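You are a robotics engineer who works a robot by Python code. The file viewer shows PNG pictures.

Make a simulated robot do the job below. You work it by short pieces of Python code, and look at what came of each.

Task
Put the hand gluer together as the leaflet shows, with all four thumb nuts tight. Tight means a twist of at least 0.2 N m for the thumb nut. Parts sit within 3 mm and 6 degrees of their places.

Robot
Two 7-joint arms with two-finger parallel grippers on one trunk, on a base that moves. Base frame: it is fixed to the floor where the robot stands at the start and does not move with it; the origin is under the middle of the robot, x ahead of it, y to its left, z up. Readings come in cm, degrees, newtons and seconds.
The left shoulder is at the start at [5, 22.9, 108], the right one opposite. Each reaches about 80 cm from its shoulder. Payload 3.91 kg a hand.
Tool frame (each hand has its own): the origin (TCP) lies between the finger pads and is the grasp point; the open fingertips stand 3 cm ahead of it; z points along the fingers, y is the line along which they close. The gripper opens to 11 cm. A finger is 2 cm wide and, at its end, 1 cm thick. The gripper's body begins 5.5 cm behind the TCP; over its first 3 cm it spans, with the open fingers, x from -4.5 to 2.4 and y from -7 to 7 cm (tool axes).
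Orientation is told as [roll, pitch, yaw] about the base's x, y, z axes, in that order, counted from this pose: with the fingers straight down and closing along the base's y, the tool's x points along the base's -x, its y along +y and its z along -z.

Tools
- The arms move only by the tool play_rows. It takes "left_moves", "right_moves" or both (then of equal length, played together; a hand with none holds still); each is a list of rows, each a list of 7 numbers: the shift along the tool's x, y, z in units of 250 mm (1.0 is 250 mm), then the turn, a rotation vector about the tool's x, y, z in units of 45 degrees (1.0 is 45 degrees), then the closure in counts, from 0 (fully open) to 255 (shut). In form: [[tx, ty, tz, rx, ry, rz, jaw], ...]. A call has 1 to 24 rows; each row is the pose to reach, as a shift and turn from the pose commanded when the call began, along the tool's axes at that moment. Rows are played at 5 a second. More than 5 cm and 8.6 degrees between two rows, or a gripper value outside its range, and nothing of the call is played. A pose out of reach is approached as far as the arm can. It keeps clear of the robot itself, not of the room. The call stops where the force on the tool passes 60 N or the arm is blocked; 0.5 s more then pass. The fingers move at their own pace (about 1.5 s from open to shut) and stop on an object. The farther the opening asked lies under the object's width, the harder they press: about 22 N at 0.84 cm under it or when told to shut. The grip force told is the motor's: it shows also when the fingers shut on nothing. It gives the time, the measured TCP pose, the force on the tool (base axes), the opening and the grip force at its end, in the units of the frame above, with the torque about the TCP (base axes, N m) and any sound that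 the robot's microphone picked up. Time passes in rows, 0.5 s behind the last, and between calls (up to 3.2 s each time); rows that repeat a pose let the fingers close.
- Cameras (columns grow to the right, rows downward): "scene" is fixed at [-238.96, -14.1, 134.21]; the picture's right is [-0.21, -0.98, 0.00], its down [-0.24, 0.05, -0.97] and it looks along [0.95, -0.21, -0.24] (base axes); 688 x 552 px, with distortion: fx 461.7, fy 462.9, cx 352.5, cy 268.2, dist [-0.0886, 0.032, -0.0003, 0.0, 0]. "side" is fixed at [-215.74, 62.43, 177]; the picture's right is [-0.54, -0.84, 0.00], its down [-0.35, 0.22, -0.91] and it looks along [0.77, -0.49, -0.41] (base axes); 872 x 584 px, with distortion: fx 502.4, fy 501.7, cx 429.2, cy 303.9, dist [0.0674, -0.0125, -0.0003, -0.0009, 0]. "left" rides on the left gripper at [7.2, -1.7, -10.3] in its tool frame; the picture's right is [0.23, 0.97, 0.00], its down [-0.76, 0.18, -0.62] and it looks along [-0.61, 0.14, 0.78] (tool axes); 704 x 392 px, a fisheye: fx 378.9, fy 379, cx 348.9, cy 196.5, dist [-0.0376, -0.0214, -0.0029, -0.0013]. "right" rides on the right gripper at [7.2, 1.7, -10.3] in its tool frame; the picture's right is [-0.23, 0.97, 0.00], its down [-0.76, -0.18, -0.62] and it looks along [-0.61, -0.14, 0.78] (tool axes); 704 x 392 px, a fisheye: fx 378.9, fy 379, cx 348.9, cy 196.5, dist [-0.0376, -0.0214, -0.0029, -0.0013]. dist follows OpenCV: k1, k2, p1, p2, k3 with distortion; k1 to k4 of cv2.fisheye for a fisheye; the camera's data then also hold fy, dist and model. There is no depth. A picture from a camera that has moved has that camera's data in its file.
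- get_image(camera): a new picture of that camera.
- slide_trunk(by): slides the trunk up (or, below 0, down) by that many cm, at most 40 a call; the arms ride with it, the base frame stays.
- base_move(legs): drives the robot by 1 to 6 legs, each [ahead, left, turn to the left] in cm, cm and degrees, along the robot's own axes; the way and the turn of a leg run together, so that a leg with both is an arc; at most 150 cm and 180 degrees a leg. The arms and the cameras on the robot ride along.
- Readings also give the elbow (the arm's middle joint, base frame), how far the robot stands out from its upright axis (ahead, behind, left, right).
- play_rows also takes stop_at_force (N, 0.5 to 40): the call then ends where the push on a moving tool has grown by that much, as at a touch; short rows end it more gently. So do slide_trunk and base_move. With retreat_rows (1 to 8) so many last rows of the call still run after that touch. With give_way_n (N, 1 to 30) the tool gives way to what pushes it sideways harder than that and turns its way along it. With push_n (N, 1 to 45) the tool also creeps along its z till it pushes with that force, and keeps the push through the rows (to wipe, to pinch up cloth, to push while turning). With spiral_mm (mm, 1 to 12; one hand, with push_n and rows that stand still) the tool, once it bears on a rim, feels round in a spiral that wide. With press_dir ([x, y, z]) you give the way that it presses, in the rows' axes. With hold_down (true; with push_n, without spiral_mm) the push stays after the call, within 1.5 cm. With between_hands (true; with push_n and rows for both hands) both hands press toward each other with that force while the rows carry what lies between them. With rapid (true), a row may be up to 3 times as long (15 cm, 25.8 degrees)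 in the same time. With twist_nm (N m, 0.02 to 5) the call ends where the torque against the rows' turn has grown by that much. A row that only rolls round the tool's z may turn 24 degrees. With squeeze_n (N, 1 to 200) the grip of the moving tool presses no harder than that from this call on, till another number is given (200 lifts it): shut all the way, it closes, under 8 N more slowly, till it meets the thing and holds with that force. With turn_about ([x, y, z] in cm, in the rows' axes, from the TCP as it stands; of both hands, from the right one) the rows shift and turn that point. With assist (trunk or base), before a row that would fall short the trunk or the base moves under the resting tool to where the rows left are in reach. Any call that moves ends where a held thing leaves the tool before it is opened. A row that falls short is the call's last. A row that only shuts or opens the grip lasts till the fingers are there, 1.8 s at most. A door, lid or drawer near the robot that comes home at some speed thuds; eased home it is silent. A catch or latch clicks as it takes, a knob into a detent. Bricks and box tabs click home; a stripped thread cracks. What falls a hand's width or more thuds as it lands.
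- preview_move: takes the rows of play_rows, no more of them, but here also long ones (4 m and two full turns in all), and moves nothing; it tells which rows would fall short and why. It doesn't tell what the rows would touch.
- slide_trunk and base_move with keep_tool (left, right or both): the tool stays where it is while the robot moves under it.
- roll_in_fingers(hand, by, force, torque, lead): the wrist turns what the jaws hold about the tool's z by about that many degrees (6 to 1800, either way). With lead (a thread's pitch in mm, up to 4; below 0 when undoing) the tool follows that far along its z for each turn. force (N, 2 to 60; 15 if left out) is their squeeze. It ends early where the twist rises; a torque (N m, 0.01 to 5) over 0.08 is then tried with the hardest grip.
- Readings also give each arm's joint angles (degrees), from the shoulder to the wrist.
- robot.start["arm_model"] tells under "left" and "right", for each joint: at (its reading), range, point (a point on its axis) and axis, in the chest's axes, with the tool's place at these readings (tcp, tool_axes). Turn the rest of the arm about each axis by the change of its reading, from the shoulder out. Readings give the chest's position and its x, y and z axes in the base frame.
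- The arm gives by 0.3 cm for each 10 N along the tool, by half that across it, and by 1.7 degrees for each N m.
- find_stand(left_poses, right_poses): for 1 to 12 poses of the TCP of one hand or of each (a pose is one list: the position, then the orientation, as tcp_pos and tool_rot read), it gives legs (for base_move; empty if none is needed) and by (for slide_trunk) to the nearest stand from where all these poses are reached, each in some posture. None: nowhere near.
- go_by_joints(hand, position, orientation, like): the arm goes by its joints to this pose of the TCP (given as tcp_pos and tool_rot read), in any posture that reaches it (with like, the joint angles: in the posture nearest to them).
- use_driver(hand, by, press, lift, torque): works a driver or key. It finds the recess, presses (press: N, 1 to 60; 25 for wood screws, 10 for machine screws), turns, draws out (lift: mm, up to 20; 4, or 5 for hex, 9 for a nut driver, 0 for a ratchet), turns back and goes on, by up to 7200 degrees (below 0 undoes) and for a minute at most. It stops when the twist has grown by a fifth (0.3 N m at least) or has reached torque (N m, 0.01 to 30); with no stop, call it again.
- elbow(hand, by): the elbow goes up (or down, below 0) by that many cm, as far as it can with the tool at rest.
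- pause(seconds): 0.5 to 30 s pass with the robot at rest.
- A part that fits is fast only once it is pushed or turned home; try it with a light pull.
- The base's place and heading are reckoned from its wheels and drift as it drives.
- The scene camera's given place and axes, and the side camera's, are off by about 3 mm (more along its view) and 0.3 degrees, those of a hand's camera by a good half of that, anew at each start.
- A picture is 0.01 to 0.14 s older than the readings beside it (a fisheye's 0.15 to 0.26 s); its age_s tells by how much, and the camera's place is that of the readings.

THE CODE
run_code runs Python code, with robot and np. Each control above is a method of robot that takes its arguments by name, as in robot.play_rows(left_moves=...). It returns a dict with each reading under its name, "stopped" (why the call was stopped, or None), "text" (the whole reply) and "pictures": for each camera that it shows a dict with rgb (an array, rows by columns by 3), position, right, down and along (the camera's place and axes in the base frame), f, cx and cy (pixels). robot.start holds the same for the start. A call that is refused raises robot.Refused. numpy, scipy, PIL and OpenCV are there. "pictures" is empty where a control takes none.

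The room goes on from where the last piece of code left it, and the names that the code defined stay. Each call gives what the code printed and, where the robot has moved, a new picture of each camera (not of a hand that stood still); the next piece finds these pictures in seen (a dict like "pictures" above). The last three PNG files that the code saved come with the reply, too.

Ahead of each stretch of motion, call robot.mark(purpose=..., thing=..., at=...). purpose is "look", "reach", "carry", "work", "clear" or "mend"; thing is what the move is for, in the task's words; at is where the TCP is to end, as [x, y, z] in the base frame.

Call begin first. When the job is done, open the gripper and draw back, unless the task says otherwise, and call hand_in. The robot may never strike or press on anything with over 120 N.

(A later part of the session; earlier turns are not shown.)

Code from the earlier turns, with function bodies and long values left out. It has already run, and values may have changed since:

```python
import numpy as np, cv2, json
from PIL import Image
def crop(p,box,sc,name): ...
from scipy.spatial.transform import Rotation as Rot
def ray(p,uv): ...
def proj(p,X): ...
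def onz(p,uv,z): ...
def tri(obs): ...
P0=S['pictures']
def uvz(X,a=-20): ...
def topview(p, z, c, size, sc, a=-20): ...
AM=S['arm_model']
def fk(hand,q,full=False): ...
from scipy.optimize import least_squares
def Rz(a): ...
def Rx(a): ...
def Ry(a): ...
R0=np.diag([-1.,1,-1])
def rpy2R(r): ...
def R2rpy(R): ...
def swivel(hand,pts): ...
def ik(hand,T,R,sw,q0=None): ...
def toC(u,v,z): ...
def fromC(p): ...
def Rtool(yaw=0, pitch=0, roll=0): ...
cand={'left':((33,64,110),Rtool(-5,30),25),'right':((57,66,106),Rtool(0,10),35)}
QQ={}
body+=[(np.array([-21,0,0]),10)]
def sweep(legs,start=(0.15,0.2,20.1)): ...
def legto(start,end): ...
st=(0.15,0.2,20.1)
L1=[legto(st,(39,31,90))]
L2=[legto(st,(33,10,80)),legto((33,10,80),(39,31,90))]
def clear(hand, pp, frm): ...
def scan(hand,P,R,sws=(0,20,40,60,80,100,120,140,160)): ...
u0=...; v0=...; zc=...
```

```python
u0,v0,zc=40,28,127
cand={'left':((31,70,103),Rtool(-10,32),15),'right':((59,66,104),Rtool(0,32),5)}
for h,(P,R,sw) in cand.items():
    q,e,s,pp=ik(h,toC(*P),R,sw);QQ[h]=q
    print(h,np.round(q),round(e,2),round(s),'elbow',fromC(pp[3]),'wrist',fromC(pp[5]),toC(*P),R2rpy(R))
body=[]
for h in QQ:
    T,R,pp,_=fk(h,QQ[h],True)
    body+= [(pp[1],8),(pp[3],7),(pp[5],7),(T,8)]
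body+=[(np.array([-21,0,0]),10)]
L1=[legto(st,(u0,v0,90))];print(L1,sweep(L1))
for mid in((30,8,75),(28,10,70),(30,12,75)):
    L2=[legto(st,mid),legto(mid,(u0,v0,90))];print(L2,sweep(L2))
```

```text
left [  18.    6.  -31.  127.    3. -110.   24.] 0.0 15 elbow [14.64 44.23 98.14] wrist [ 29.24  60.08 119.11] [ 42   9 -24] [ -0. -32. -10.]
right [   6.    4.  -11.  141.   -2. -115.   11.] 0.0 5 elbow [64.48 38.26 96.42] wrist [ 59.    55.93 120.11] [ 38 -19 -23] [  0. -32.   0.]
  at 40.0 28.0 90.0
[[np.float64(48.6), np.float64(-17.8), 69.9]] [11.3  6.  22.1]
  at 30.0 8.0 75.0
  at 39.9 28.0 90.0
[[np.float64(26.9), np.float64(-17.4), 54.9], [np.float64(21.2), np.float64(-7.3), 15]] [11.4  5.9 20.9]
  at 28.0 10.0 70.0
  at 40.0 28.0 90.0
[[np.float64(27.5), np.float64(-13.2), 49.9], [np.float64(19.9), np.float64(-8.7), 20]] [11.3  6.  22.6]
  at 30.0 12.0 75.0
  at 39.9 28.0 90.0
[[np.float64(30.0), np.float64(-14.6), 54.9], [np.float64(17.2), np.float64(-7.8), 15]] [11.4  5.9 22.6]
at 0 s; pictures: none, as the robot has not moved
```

```python
ST={}
def upd(r,show=True):
    for k,v in r.items():
        if k not in('pictures','text'): ST[k]=v
    if show: print(r['text'])
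    return r
robot.mark(purpose='reach',thing='hand gluer',at=[38,-19.1,104])
r=upd(robot.slide_trunk(by=19,keep_tool='both'))
zc=ST['chest position'][2]
r=upd(robot.go_by_joints(hand='right',position=[38,-19.1,104],orientation=[0,-32,0],like=[float(x) for x in QQ['right']]))
robot.mark(purpose='reach',thing='hand gluer',at=[42,8.9,103])
r=upd(robot.go_by_joints(hand='left',position=[42,8.9,103],orientation=[0,-32,-10],like=[float(x) for x in QQ['left']]))
```

```text
time: 3.5
left_tcp_pos: [33.95, 38.79, 108.88]
left_tool_rot: [0.0, -0.1, 0.0]
left_force: [-0.8, -0.3, 0.5]
left_moment: [0.03, -0.04, 0.01]
left_width: 10.97
left_grip_force: 0.1
left_joint angles: [-8.8, 104.2, 2.5, 122.0, 98.7, -77.1, 32.4]
left_elbow: [8.14, 52.81, 134.44]
right_tcp_pos: [35.13, 3.47, 108.68]
right_tool_rot: [-0.1, 0.0, -0.1]
right_force: [0.7, 0.8, 1.3]
right_moment: [0.0, 0.01, -0.03]
right_width: 11.01
right_grip_force: 0.0
right_joint angles: [87.1, 10.2, -86.0, 105.7, -91.8, 94.2, -84.8]
right_elbow: [35.74, -26.49, 125.76]
trunk travel left (down, up): [-49.0, 1.3]
robot x, y, heading: [0.21, 0.13, 0.1]
stands out: [41.1, 29.5, 59.8, 31.5]
chest position: [-0.04, 0.01, 127.07]
chest axes: [[1.0, 0.0, 0.0001], [0.0, 1.0, 0.0001], [-0.0001, -0.0001, 1.0]]
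time: 8.3
left_tcp_pos: [33.85, 38.87, 109.04]
left_tool_rot: [0.0, -0.1, 0.0]
left_force: [-0.1, -0.5, 0.0]
left_moment: [0.0, -0.02, -0.01]
left_width: 10.97
left_grip_force: 0.1
left_joint angles: [-8.8, 104.2, 2.4, 122.0, 98.7, -77.1, 32.4]
left_elbow: [8.2, 52.99, 134.62]
right_tcp_pos: [38.01, -19.13, 103.99]
right_tool_rot: [0.2, -31.9, -0.2]
right_force: [-0.3, 0.3, -0.5]
right_moment: [0.02, -0.01, -0.04]
right_width: 11.01
right_grip_force: 0.1
right_joint angles: [35.8, 51.4, -50.1, 140.8, 33.8, -97.4, 66.5]
right_elbow: [17.98, -46.48, 111.26]
trunk travel left (down, up): [-49.0, 1.3]
robot x, y, heading: [0.21, 0.13, 0.1]
stands out: [40.4, 29.5, 59.9, 53.1]
chest position: [0.02, 0.05, 127.07]
chest axes: [[1.0, 0.0, 0.0], [0.0, 1.0, 0.0], [0.0, 0.0, 1.0]]
time: 11.8
left_tcp_pos: [42.05, 8.96, 103.03]
left_tool_rot: [-0.1, -32.0, -9.9]
left_force: [-0.4, -0.2, 0.6]
left_moment: [-0.01, -0.02, 0.0]
left_width: 10.97
left_grip_force: 0.1
left_joint angles: [46.3, 32.8, -61.4, 127.1, 30.8, -97.7, 61.6]
left_elbow: [25.25, 38.37, 109.02]
right_tcp_pos: [38.02, -19.13, 104.03]
right_tool_rot: [0.2, -32.0, -0.1]
right_force: [-0.1, -0.4, -0.3]
right_moment: [0.03, -0.01, 0.0]
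right_width: 11.01
right_grip_force: 0.1
right_joint angles: [35.9, 51.4, -50.0, 140.8, 33.9, -97.5, 66.4]
right_elbow: [17.98, -46.48, 111.26]
trunk travel left (down, up): [-49.0, 1.3]
robot x, y, heading: [0.21, 0.13, 0.1]
stands out: [45.5, 29.5, 45.1, 53.1]
chest position: [0.03, 0.04, 127.02]
chest axes: [[1.0, 0.0, -0.0001], [0.0, 1.0, 0.0001], [0.0001, -0.0001, 1.0]]
at 12 s; pictures: scene, right, left, side
```

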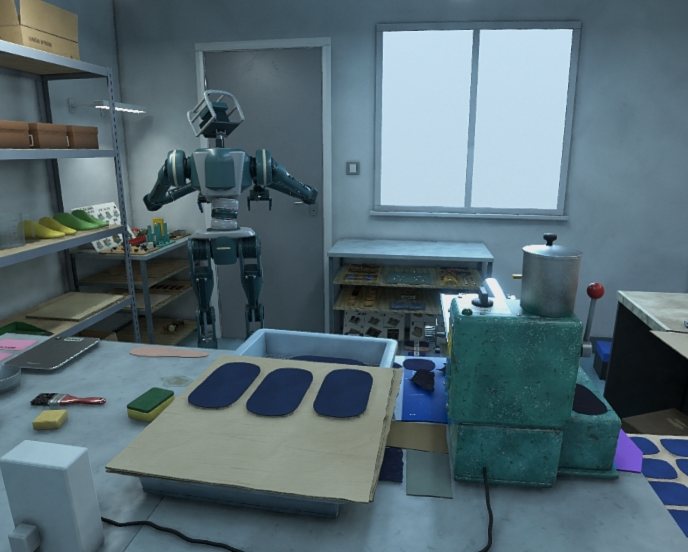

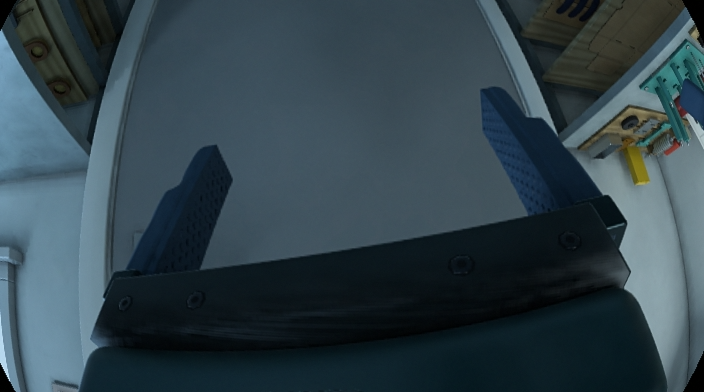

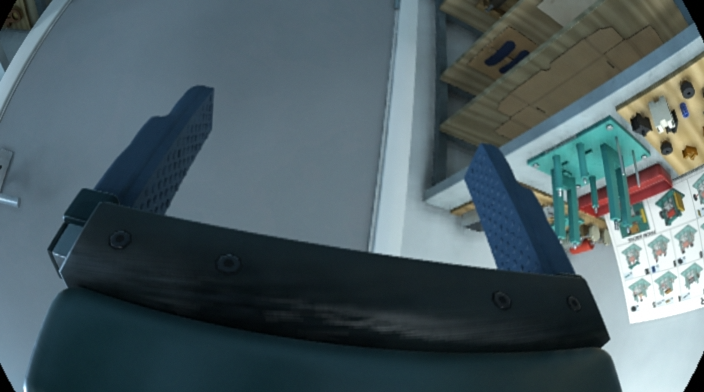

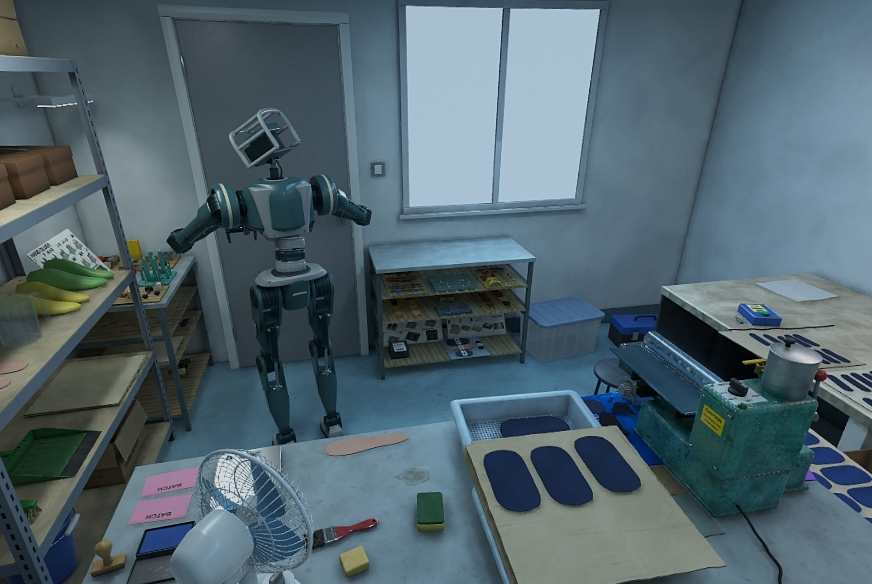

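```python
P1=dict(seen)
def view(p,target,fov=40,size=(1000,750),up=(0,0,1)):
    # virtual pinhole view from camera p toward target (base frame)
    o=np.array(p['position']);a=np.array(target)-o;a/=np.linalg.norm(a)
    r=np.cross(a,up);r/=np.linalg.norm(r);d=np.cross(a,r)
    f=size[0]/2/np.tan(np.radians(fov/2))
    xx,yy=np.meshgrid((np.arange(size[0])-size[0]/2)/f,(np.arange(size[1])-size[1]/2)/f)
    X=o+100*(a+xx[...,None]*r+yy[...,None]*d)
    m=proj(p,X.reshape(-1,3)).reshape(size[1],size[0],2).astype(np.float32)
    img=cv2.remap(p['rgb'],m[...,0],m[...,1],cv2.INTER_CUBIC)
    return dict(rgb=img,position=o,right=r,down=d,along=a,f=f,fy=f,cx=size[0]/2,cy=size[1]/2,dist=np.zeros(5),model='radial')
def B(u,v=None,z=None):
    if v is None: u,v,z=u
    return uvz([u,v,z],20)
va=view(P1['right'],B(76,76,80),32);Image.fromarray(va['rgb']).save('a.png')
vb=view(P1['left'],B(52,85,85),55);Image.fromarray(vb['rgb']).save('b.png')
for h in('left','right'): print(swivel(h,fk(h,ST[h+'_joint angles'],True)[2]))
```

```text
57.4003323805189
63.38038290760124
at 12 s; pictures: a.png, b.png
```

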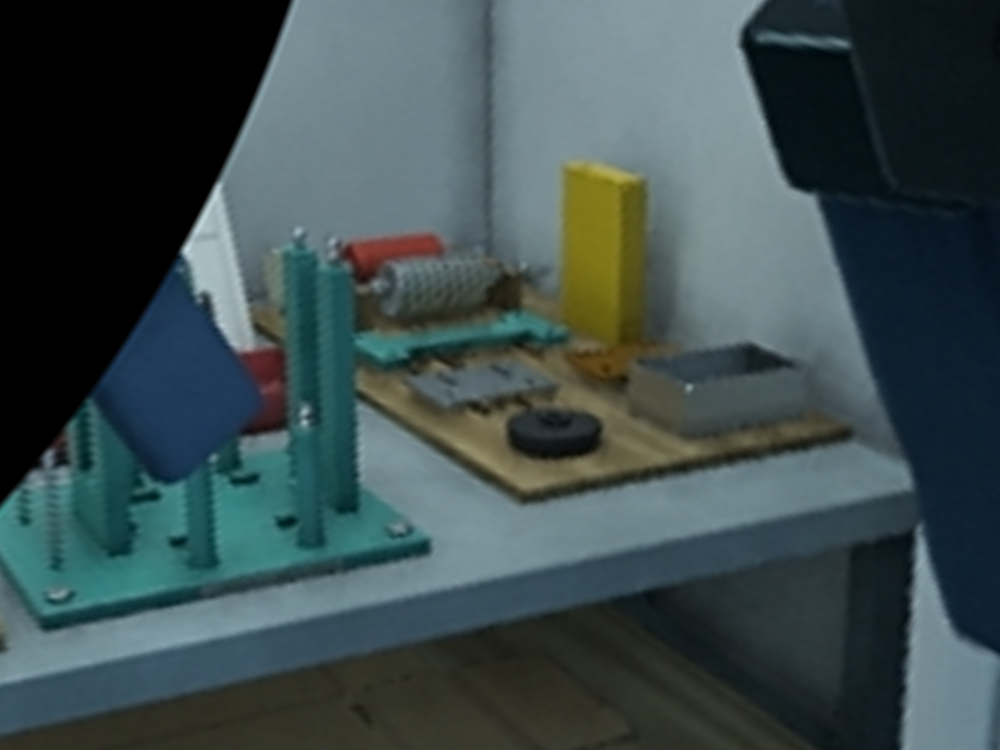

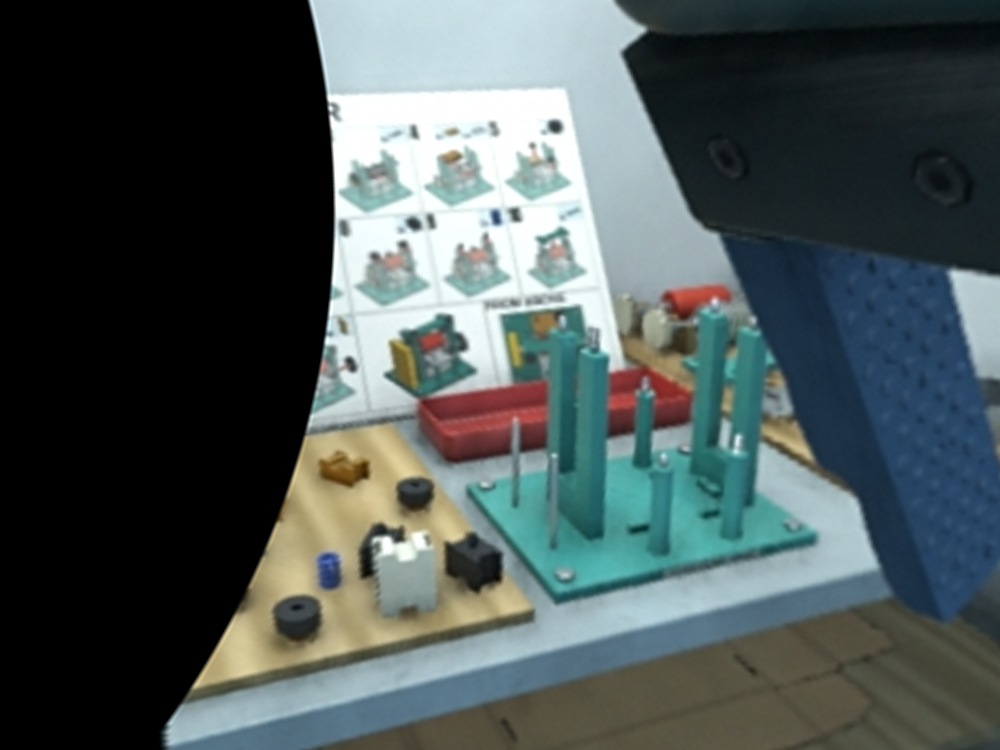

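```python
for n,uv,z in(('boardFL',(527,495),77),('boardFR',(850,430),77),('boardBL',(245,315),77),('wheel',(555,425),79),('trough',(715,405),77),('plate',(480,383),79),('bridge',(455,337),79),('roller1',(440,283),81),('roller2',(395,257),81),('guard',(605,340),77),('scraper',(610,358),78),('baseFL',(45,620),77.3),('baseFR',(428,540),77.3)):
    print(n,uvz(onz(va,uv,z)))
for n,a,b in(('postRF',(333,243),(757,318)),('postRB',(299,232),(713,300)),('pinRF',(306,410),(738,437))):
    X,e=tri([(va,a),(vb,b)]);print(n,uvz(X),e)
STAND=dict(u=35,v=30,h=110,z=127)
def toCs(P,R,s=None):
    s=s or STAND;M=Rz(s['h']).T
    return M@(np.array(P,float)-[s['u'],s['v'],s['z']]),M@R
def fromCs(p,s=None):
    s=s or STAND;return Rz(s['h'])@p+[s['u'],s['v'],s['z']]
def RT(yaw=0,pitch=0,roll=0): # room frame; yaw 0 = camera on the robot's side, closing along u
    return Rz(90+yaw)@Ry(-pitch)@Rx(roll)@R0
def scan2(hand,P,R,s,sws=(0,15,30,45,60,75,90,110)):
    out=[];q=None;T,Rc=toCs(P,R,s)
    for sw in sws:
        best=None
        for q0 in([q] if q is not None else [])+[[30,25,0,70,0,-90,0]]:
            qq,e,ss,pp=ik(hand,T,Rc,sw,q0)
            if e<0.1 and abs(ss-sw)<2: best=(qq,pp);q=qq;break
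        out.append('      .   ' if best is None else '%5.0f(%3d)'%(clear(hand,best[1],lambda p:fromCs(p,s)),best[0][5]))
    return ''.join(out)
for s in(dict(u=35,v=30,h=110,z=127),dict(u=35,v=30,h=110,z=115)):
    print(s)
    for P in[(27,68,79),(30,86,79),(76,66,79),(86,68,80),(86,68,92),(87,80,88),(80,92,81),(80,99,81),(52,70,82),(52,70,103),(64,70,103)]:
        print('  ',str(P).ljust(14),scan2('right',P,RT(),s))
```

```text
boardFL [71.86 65.47 77.  ]
boardFR [93.09 65.72 77.  ]
boardBL [ 71.74 106.    77.  ]
wheel [75.77 69.37 79.  ]
trough [89.01 73.17 77.  ]
plate [75.78 78.03 79.  ]
bridge [78.98 87.48 79.  ]
roller1 [80.9 93.4 81. ]
roller2 [ 81.51 101.7   81.  ]
guard [90.72 88.34 77.  ]
scraper [86.94 81.67 78.  ]
baseFL [46.14 61.61 77.3 ]
baseFR [64.42 61.83 77.3 ]
postRF [62.78 68.14 91.59] [array([  1.9, -19.4]), array([-2.2, 14.4])]
postRB [63.3  73.81 91.23] [array([  1.3, -23. ]), array([-1.9, 16.7])]
pinRF [60.51 66.26 84.28] [array([  4.9, -23. ]), array([-4.1, 17. ])]
{'u': 35, 'v': 30, 'h': 110, 'z': 127}
   (27, 68, 79)       5(-95)    5(-94)    5(-91)    5(-86)    5(-80)    5(-72)    5(-63)    5(-51)
   (30, 86, 79)       8(-82)    8(-82)    8(-80)    8(-77)    8(-72)    8(-68)    8(-62)    8(-54)
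   (76, 66, 79)      11(-97)    9(-96)    7(-93)    4(-88)    2(-81)   -2(-73)   -5(-64)   -6(-51)
   (86, 68, 80)       1(-96)    1(-95)    1(-92)   -0(-87)   -3(-80)   -4(-73)   -6(-64)   -6(-52)
   (86, 68, 92)         .         .       1(-111)   -2(-105)   -5(-96)   -6(-86)   -6(-76)      .   
   (87, 80, 88)       0(-101)    0(-100)    0(-97)    0(-92)   -2(-86)   -3(-79)   -3(-71)   -1(-60)
   (80, 92, 81)         .         .         .         .         .         .         .         .   
   (80, 99, 81)         .         .         .         .         .         .         .         .   
   (52, 70, 82)      22(-103)   16(-102)   11(-98)    6(-93)    3(-85)    3(-77)    6(-67)   10(-54)
   (52, 70, 103)        .         .         .         .       4(-113)    4(-99)    5(-86)    7(-68)
   (64, 70, 103)        .         .         .         .      -4(-112)   -6(-99)   -6(-87)      .   
{'u': 35, 'v': 30, 'h': 110, 'z': 115}
   (27, 68, 79)         .         .       5(-111)    5(-104)    5(-96)    5(-86)    5(-75)    5(-60)
   (30, 86, 79)       8(-105)    8(-104)    8(-101)    8(-96)    8(-90)    8(-82)    8(-74)    8(-63)
   (76, 66, 79)         .         .       6(-114)    3(-106)   -1(-97)   -4(-87)   -6(-75)      .   
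   (86, 68, 80)         .         .       1(-111)   -2(-105)   -5(-96)   -6(-86)   -6(-76)      .   
   (86, 68, 92)         .         .         .         .      -6(-109)   -6(-98)      .         .   
   (87, 80, 88)         .         .       0(-114)   -1(-108)   -4(-100)   -5(-92)   -5(-82)      .   
   (80, 92, 81)       7(-98)    7(-98)    7(-95)    7(-92)    7(-87)    7(-82)    7(-76)    7(-68)
   (80, 99, 81)         .         .         .         .         .         .         .         .   
   (52, 70, 82)         .         .         .       5(-112)    2(-102)    3(-91)    5(-78)    8(-62)
   (52, 70, 103)        .         .         .         .         .       6(-108)    5(-95)      .   
   (64, 70, 103)        .         .         .         .         .      -5(-108)      .         .
at 12 s; pictures: none, as the robot has not moved
```

```python
def grid(img,c,size,sc,step=5):
    img=img.copy();H,W=img.shape[:2]
    for u in range(int(np.ceil((c[0]-size[0]/2)/step))*step,int(c[0]+size[0]/2)+1,step):
        x=int(round(W/2+(u-c[0])*sc));cv2.line(img,(x,0),(x,12),(255,255,0),1);cv2.putText(img,str(u),(x+2,24),0,0.4,(255,255,0),1)
        for v in range(int(np.ceil((c[1]-size[1]/2)/step))*step,int(c[1]+size[1]/2)+1,step):
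            y=int(round(H/2-(v-c[1])*sc));cv2.drawMarker(img,(x,y),(255,0,255),cv2.MARKER_CROSS,5,1)
    for v in range(int(np.ceil((c[1]-size[1]/2)/step))*step,int(c[1]+size[1]/2)+1,step):
        y=int(round(H/2-(v-c[1])*sc));cv2.putText(img,str(v),(2,y+4),0,0.4,(255,255,0),1)
    return img
c=(52,70);sz=(44,26)
ims=[grid(topview(p,77,c,sz,14),c,sz,14) for p in(P0['right'],P0['left'],P1['right'],P1['left'])]
Image.fromarray(np.vstack([np.hstack(ims[:2]),np.hstack(ims[2:])])).save('a.png')
for p in(P1['right'],P1['left']): print({k:v for k,v in p.items() if k!='rgb'})
for h in('left','right'):
    R=rpy2R(ST[h+'_tool_rot']);p=P1[h]
    print(R.T@(p['position']-ST[h+'_tcp_pos']),np.round(R.T@p['right'],4).tolist(),np.round(R.T@p['down'],4).tolist(),np.round(R.T@p['along'],4).tolist())
```

```text
{'position': array([ 26.37, -17.49, 109.  ]), 'right': array([0.19, 0.97, 0.12]), 'down': array([ 0.31, -0.18,  0.93]), 'along': array([ 0.93, -0.14, -0.34]), 'f': 378.9, 'cx': 348.9, 'cy': 196.5, 'fy': 379.0, 'dist': array([-0.04, -0.02, -0.  , -0.  ]), 'model': 'fisheye', 'age_s': 0.224}
{'position': array([ 30.49,   9.37, 107.83]), 'right': array([-0.02,  0.99, -0.12]), 'down': array([0.34, 0.12, 0.93]), 'along': array([ 0.94, -0.02, -0.34]), 'f': 378.9, 'cx': 348.9, 'cy': 196.5, 'fy': 379.0, 'dist': array([-0.04, -0.02, -0.  , -0.  ]), 'model': 'fisheye', 'age_s': 0.249}
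[  7.17  -1.6  -10.14] [0.2256, 0.9742, 0.0015] [-0.7604, 0.177, -0.625] [-0.6091, 0.1399, 0.7807]
[  7.25   1.66 -10.38] [-0.2279, 0.9737, -0.0007] [-0.7606, -0.1785, -0.6243] [-0.608, -0.1417, 0.7812]
at 12 s; pictures: a.png
```

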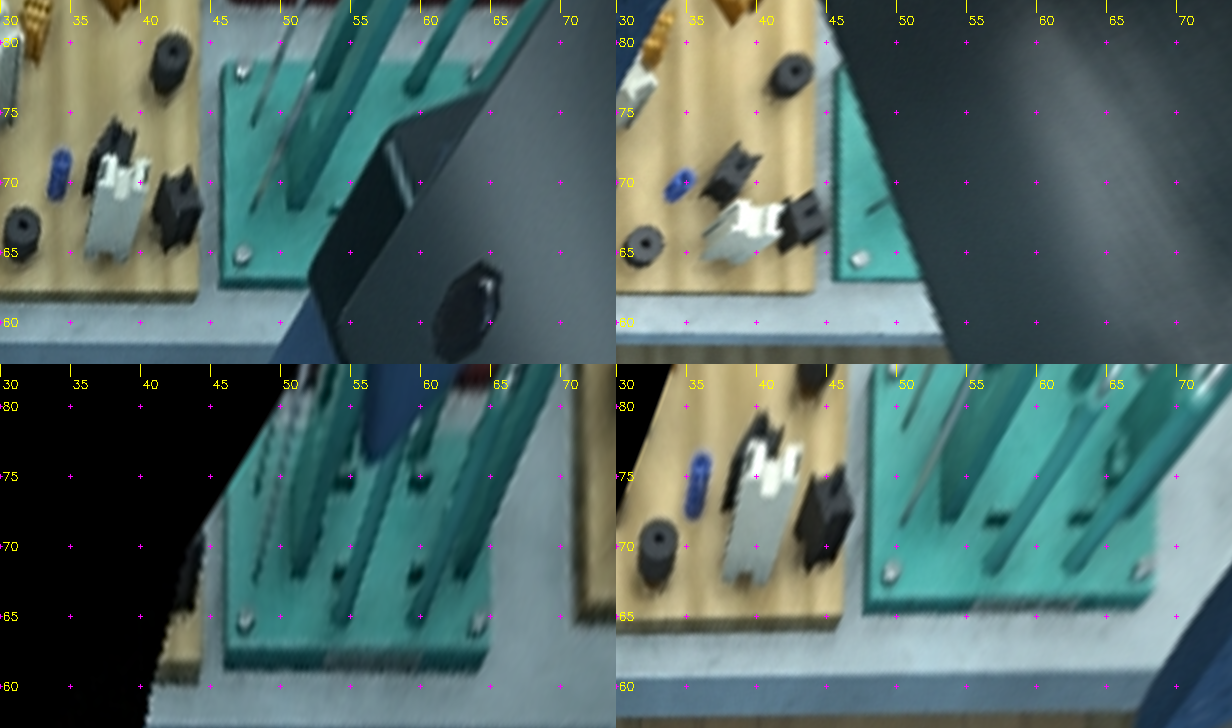

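```python
def snap(cam):
    r=robot.get_image(camera=cam);upd(r,False);return r['pictures'][cam]
pL=snap('left');pR=snap('right')
print({k:v for k,v in pL.items() if k!='rgb'},ST['time'],ST['left_tcp_pos'],ST['left_tool_rot'])
ims=[grid(topview(p,77,c,sz,14),c,sz,14) for p in(P1['right'],P1['left'],pR,pL)]
Image.fromarray(np.vstack([np.hstack(ims[:2]),np.hstack(ims[2:])])).save('a.png')
```

```text
{'position': array([ 30.49,   9.37, 107.83]), 'right': array([-0.02,  0.99, -0.12]), 'down': array([0.34, 0.12, 0.93]), 'along': array([ 0.94, -0.02, -0.34]), 'f': 378.9, 'cx': 348.9, 'cy': 196.5, 'fy': 379.0, 'dist': array([-0.04, -0.02, -0.  , -0.  ]), 'model': 'fisheye', 'age_s': 0.249} 11.8 [42.05, 8.96, 103.03] [-0.1, -32.0, -9.9]
at 12 s; pictures: a.png
```

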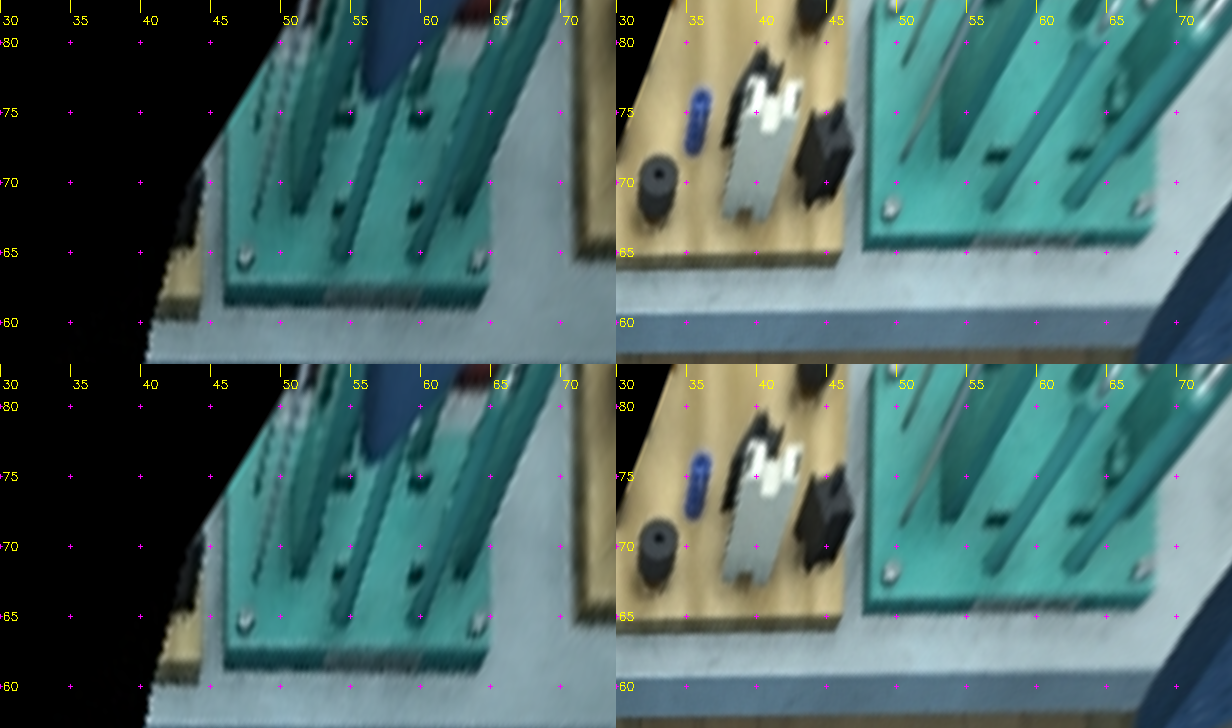

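```python
r=upd(robot.pause(seconds=0.5))
pL=snap('left');pR=snap('right')
print({k:v for k,v in pL.items() if k!='rgb'})
ims=[grid(topview(p,77,c,sz,14),c,sz,14) for p in(P1['right'],P1['left'],pR,pL)]
Image.fromarray(np.vstack([np.hstack(ims[:2]),np.hstack(ims[2:])])).save('a.png')
```

```text
time: 12.3
left_tcp_pos: [42.02, 8.95, 103.02]
left_tool_rot: [-0.2, -32.0, -9.9]
left_force: [0.5, -0.1, -0.7]
left_mean force: [0.0, -0.47, -0.2]
left_moment: [0.0, 0.0, 0.01]
left_width: 10.97
left_grip_force: 0.0
left_joint angles: [46.2, 32.8, -61.3, 127.1, 30.9, -97.6, 61.7]
left_elbow: [25.25, 38.37, 109.02]
right_tcp_pos: [38.01, -19.13, 104.04]
right_tool_rot: [0.2, -32.0, -0.1]
right_force: [0.6, 0.2, -0.5]
right_mean force: [0.08, -0.13, -0.04]
right_moment: [-0.01, 0.04, 0.02]
right_width: 11.01
right_grip_force: 0.0
right_joint angles: [35.9, 51.4, -50.0, 140.8, 33.9, -97.4, 66.4]
right_elbow: [17.98, -46.48, 111.26]
trunk travel left (down, up): [-49.0, 1.3]
robot x, y, heading: [0.21, 0.13, 0.1]
stands out: [45.5, 29.5, 45.1, 53.1]
chest position: [0.02, 0.05, 127.02]
chest axes: [[1.0, 0.0, 0.0], [0.0, 1.0, 0.0], [0.0, 0.0, 1.0]]
{'position': array([ 30.46,   9.38, 107.82]), 'right': array([-0.02,  0.99, -0.12]), 'down': array([0.34, 0.12, 0.93]), 'along': array([ 0.94, -0.02, -0.34]), 'f': 378.9, 'cx': 348.9, 'cy': 196.5, 'fy': 379.0, 'dist': array([-0.04, -0.02, -0.  , -0.  ]), 'model': 'fisheye', 'age_s': 0.224}
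at 12 s; pictures: scene, side, a.png
```

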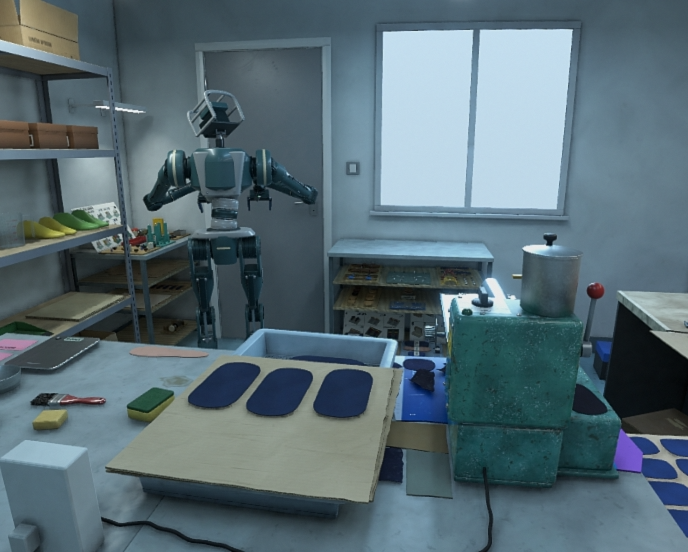

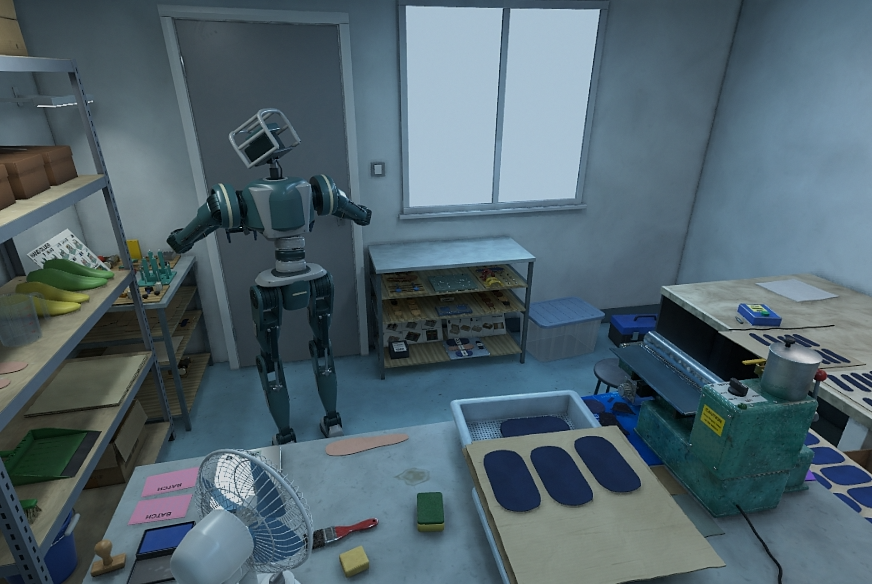

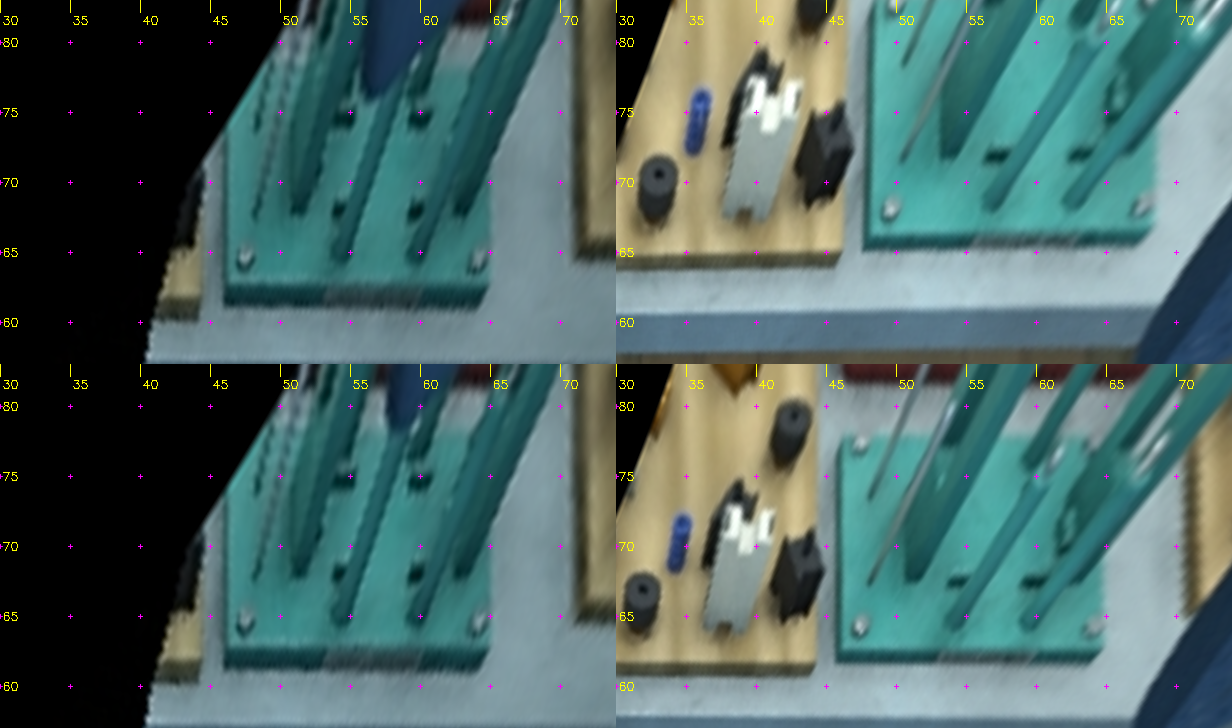

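```python
vb=view(pL,B(62,88,85),42,(1200,800));Image.fromarray(vb['rgb']).save('b.png')
va=view(pR,B(78,82,80),26,(1200,800));Image.fromarray(va['rgb']).save('a.png')
sd1=seen['side'];sc1=seen['scene']
w=Image.new('RGB',(1200,800))
w.paste(Image.fromarray(P0['side']['rgb']).crop((225,260,375,460)).resize((600,800),Image.BICUBIC),(0,0))
w.paste(Image.fromarray(sd1['rgb']).crop((225,260,375,460)).resize((600,800),Image.BICUBIC),(600,0))
w=np.array(w)
for k,p in((0,P0['side']),(600,sd1)):
    for x in(-10,0,10,20,30):
        a=proj(p,[[x,12,0],[x,12,80]]);a=((a-[225,260])*4+[k,0]).astype(int)
        cv2.line(w,tuple(a[0]),tuple(a[1]),(255,255,0),1);cv2.putText(w,str(x),tuple(a[1]),0,0.4,(255,255,0),1)
Image.fromarray(w).save('c.png')
```

```text
at 12 s; pictures: b.png, a.png, c.png
```

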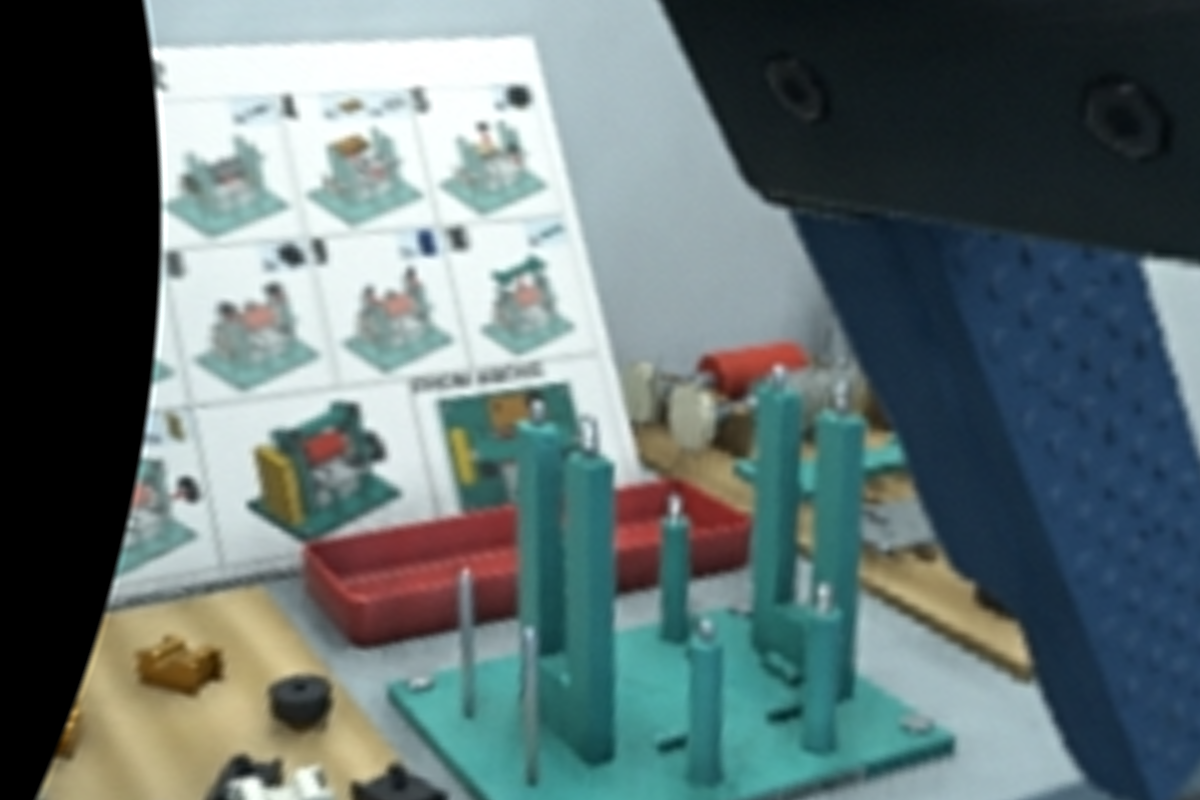

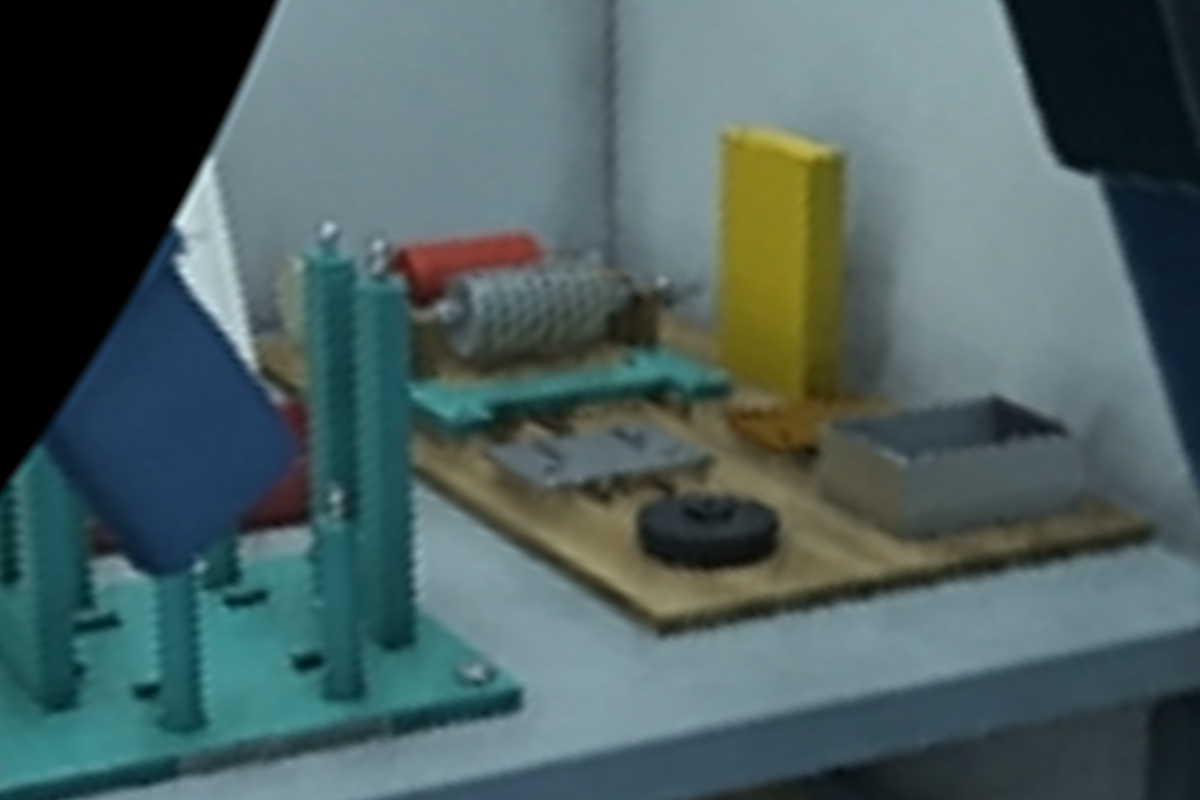

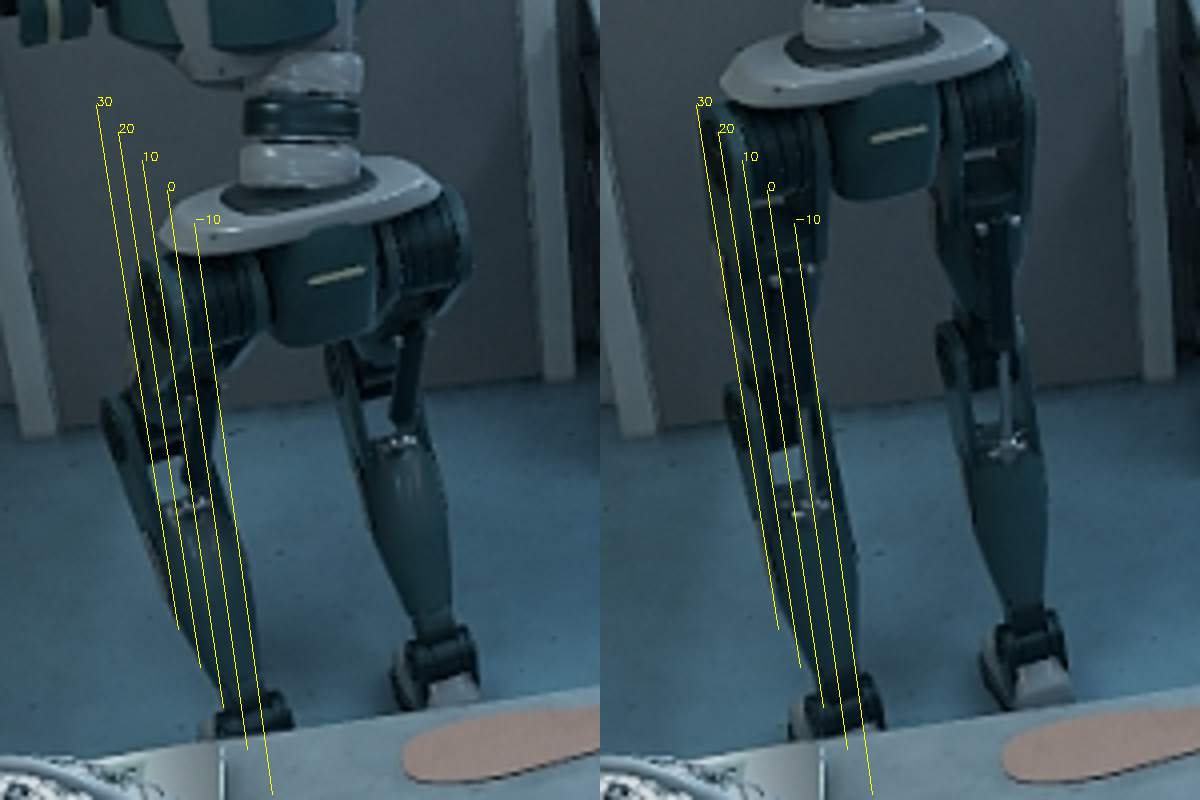

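```python
def T2(a,b):
    X,e=tri([(va,a),(vb,b)]);return uvz(X),e
print('postRF',T2((379,245),(843,385)));print('postRB',T2((329,228),(780,370)));print('pinRF',T2((337,490),(823,588)))
print('red left end',T2((400,272),(703,375)));print('red right top',T2((530,236),(795,346)))
print('bridge corner',T2((450,422),(765,492)))
print('board FL',T2((661,622),(1030,668)))
for n,uv,z in(('boardFL',(661,622),77),('boardFR',(1155,525),77),('wheel',(708,515),78.5),('trough',(955,430),80.5),('plate',(600,455),78.5),('bridge',(560,385),78.5),('roller1',(535,305),80.5),('roller2',(465,262),80.5),('guard',(800,395),77),('scraper',(790,420),78)):
    print(n,uvz(onz(va,uv,z)))
def pose6(P,R):
    return [float(x) for x in np.r_[B(P),R2rpy(Rz(-20)@R)]]
poses=[(81,98,80),(88,86,86),(87,72,80),(51,70,99),(63,70,99),(55,65,86),(29,74,80),(32,66,79)]
for h in('left','right'):
    for yaw in(0,-40):
        try:
            r=robot.find_stand(**{h+'_poses':[pose6(P,RT(yaw)) for P in poses]});print(h,yaw,r['text'])
        except Exception as e: print(h,yaw,e)
```

```text
postRF (array([62.74, 68.41, 90.65]), [array([-0.3,  1.4]), array([ 0.3, -1.1])])
postRB (array([62.84, 73.  , 90.24]), [array([-0.8,  3.6]), array([ 0.7, -2.8])])
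pinRF (array([59.64, 64.98, 83.74]), [array([-1.2,  3.1]), array([ 0.9, -2.5])])
red left end (array([ 79.76, 106.35,  79.83]), [array([-1.3,  5. ]), array([ 1. , -3.6])])
red right top (array([ 86.05, 104.67,  81.4 ]), [array([-0.7,  3.1]), array([ 0.5, -2.2])])
bridge corner (array([76.62, 93.87, 75.89]), [array([-1.9,  5.7]), array([ 1.4, -4.2])])
board FL (array([72.02, 66.16, 76.84]), [array([ 0.2, -0.4]), array([-0.1,  0.3])])
boardFL [71.79 65.76 77.  ]
boardFR [93.55 65.99 77.  ]
wheel [76.78 71.16 78.5 ]
trough [87.25 70.44 80.5 ]
plate [76.75 79.63 78.5 ]
bridge [80.01 89.53 78.5 ]
roller1 [81.91 95.74 80.5 ]
roller2 [ 82.78 105.15  80.5 ]
guard [91.22 87.77 77.  ]
scraper [86.91 81.72 78.  ]
left 0 legs: None
by: None
left -40 legs: None
by: None
right 0 legs: None
by: None
right -40 legs: None
by: None
at 12 s; pictures: scene, side
```

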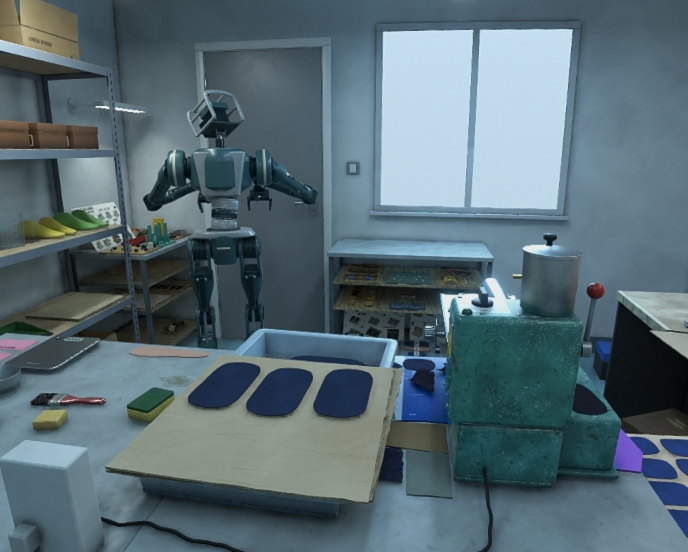

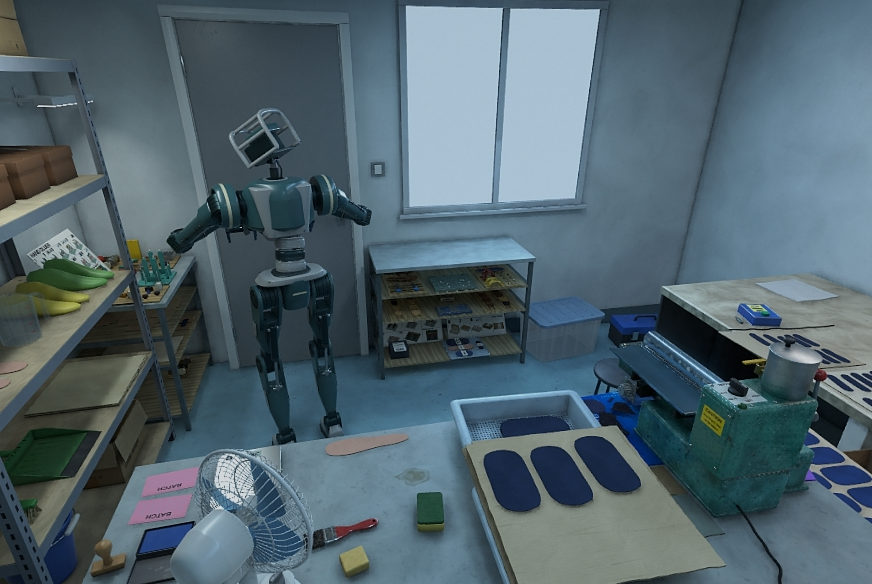

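```python
def standq(h,lst):
    r=robot.find_stand(**{h+'_poses':[pose6(P,R) for P,R in lst]})
    print(h,[p for p,_ in lst],r['text'].replace('\n',' '))
    return r
for h in('left','right'):
    standq(h,[((83,105,80),RT(-30,30))])
    standq(h,[((83,105,80),RT(-30,45))])
    standq(h,[((82,96,80),RT(-30,20))])
    standq(h,[((55,100,100),RT(0,20))])
    standq(h,[((63,70,99),RT(0)),((51,70,99),RT(0)),((29,74,80),RT(0))])
    standq(h,[((63,70,99),RT(0)),((51,70,99),RT(0)),((29,74,80),RT(0)),((82,96,80),RT(-30,30))])
```

```text
left [(83, 105, 80)] legs: [[52.5, 7.5, 0.0], [0.0, 0.0, -30.0]] by: -30.0
left [(83, 105, 80)] legs: [[52.5, 7.5, 0.0], [0.0, 0.0, -30.0]] by: -30.0
left [(82, 96, 80)] legs: [[52.5, 7.5, 0.0], [0.0, 0.0, -30.0]] by: -30.0
left [(55, 100, 100)] legs: [[45.0, 15.0, 0.0]] by: 0.0
left [(63, 70, 99), (51, 70, 99), (29, 74, 80)] legs: [[30.0, 15.0, 0.0]] by: 0.0
left [(63, 70, 99), (51, 70, 99), (29, 74, 80), (82, 96, 80)] legs: [[52.5, 7.5, 0.0], [0.0, 0.0, -15.0]] by: -20.0
right [(83, 105, 80)] legs: None by: None
right [(83, 105, 80)] legs: [[45.0, 15.0, 0.0], [0.0, 0.0, 90.0]] by: -30.0
right [(82, 96, 80)] legs: [[45.0, 15.0, 0.0], [0.0, 0.0, 90.0]] by: -30.0
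right [(55, 100, 100)] legs: [[45.0, 15.0, 0.0], [0.0, 0.0, 90.0]] by: -10.0
right [(63, 70, 99), (51, 70, 99), (29, 74, 80)] legs: [[22.5, 22.5, 0.0], [0.0, 0.0, 60.0]] by: -10.0
right [(63, 70, 99), (51, 70, 99), (29, 74, 80), (82, 96, 80)] legs: [[45.0, 15.0, 0.0], [0.0, 0.0, 90.0]] by: -30.0
at 12 s; pictures: scene, side
```

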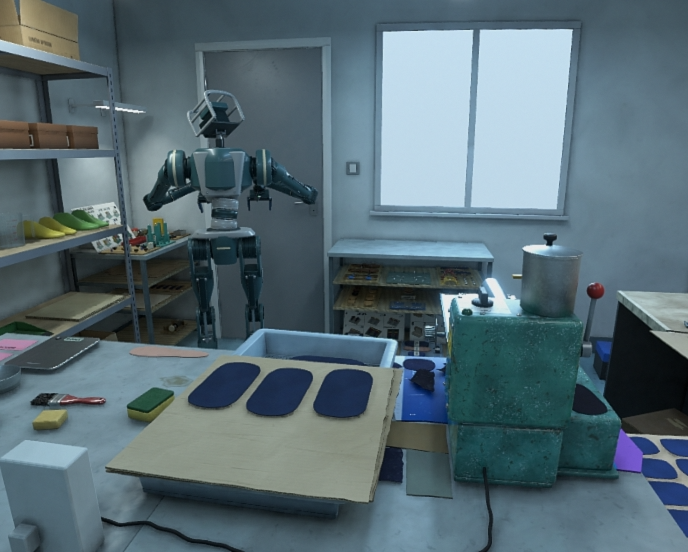

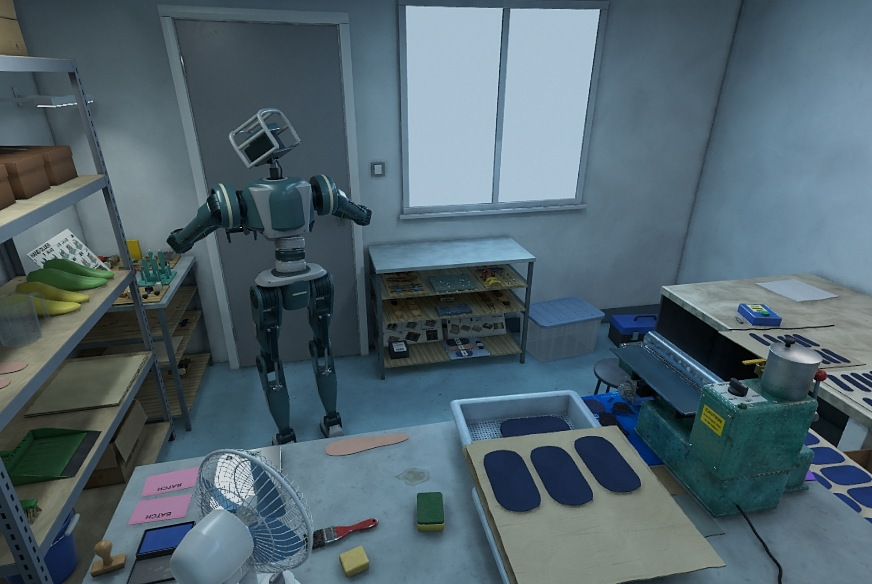

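```python
def gcrop(p,box,sc,step=10,gam=1.0):
    im=Image.fromarray(p['rgb']).crop(box);im=np.array(im.resize((int(im.width*sc),int(im.height*sc)),Image.BICUBIC))
    if gam!=1: im=(255*(im/255.)**gam).astype(np.uint8)
    im=np.ascontiguousarray(im)
    for x in range((box[0]//step+1)*step,box[2],step):
        X=int((x-box[0]+.5)*sc);cv2.line(im,(X,0),(X,6),(255,255,0),1);cv2.putText(im,str(x),(X-10,17),0,0.35,(255,255,0),1)
    for y in range((box[1]//step+1)*step,box[3],step):
        Y=int((y-box[1]+.5)*sc);cv2.line(im,(0,Y),(6,Y),(255,255,0),1);cv2.putText(im,str(y),(8,Y+4),0,0.35,(255,255,0),1)
    return im
def save(n,*ims):
    H=max(i.shape[0] for i in ims)
    Image.fromarray(np.hstack([np.pad(i,((0,H-i.shape[0]),(0,0),(0,0))) for i in ims])).save(n)
save('a.png',gcrop(P0['scene'],(180,250,280,350),7,gam=.55),gcrop(P0['side'],(240,305,350,415),7,gam=.55))
save('b.png',gcrop(sc1,(180,250,280,350),7,gam=.55),gcrop(sd1,(240,305,350,415),7,gam=.55))
```

```text
at 12 s; pictures: a.png, b.png
```

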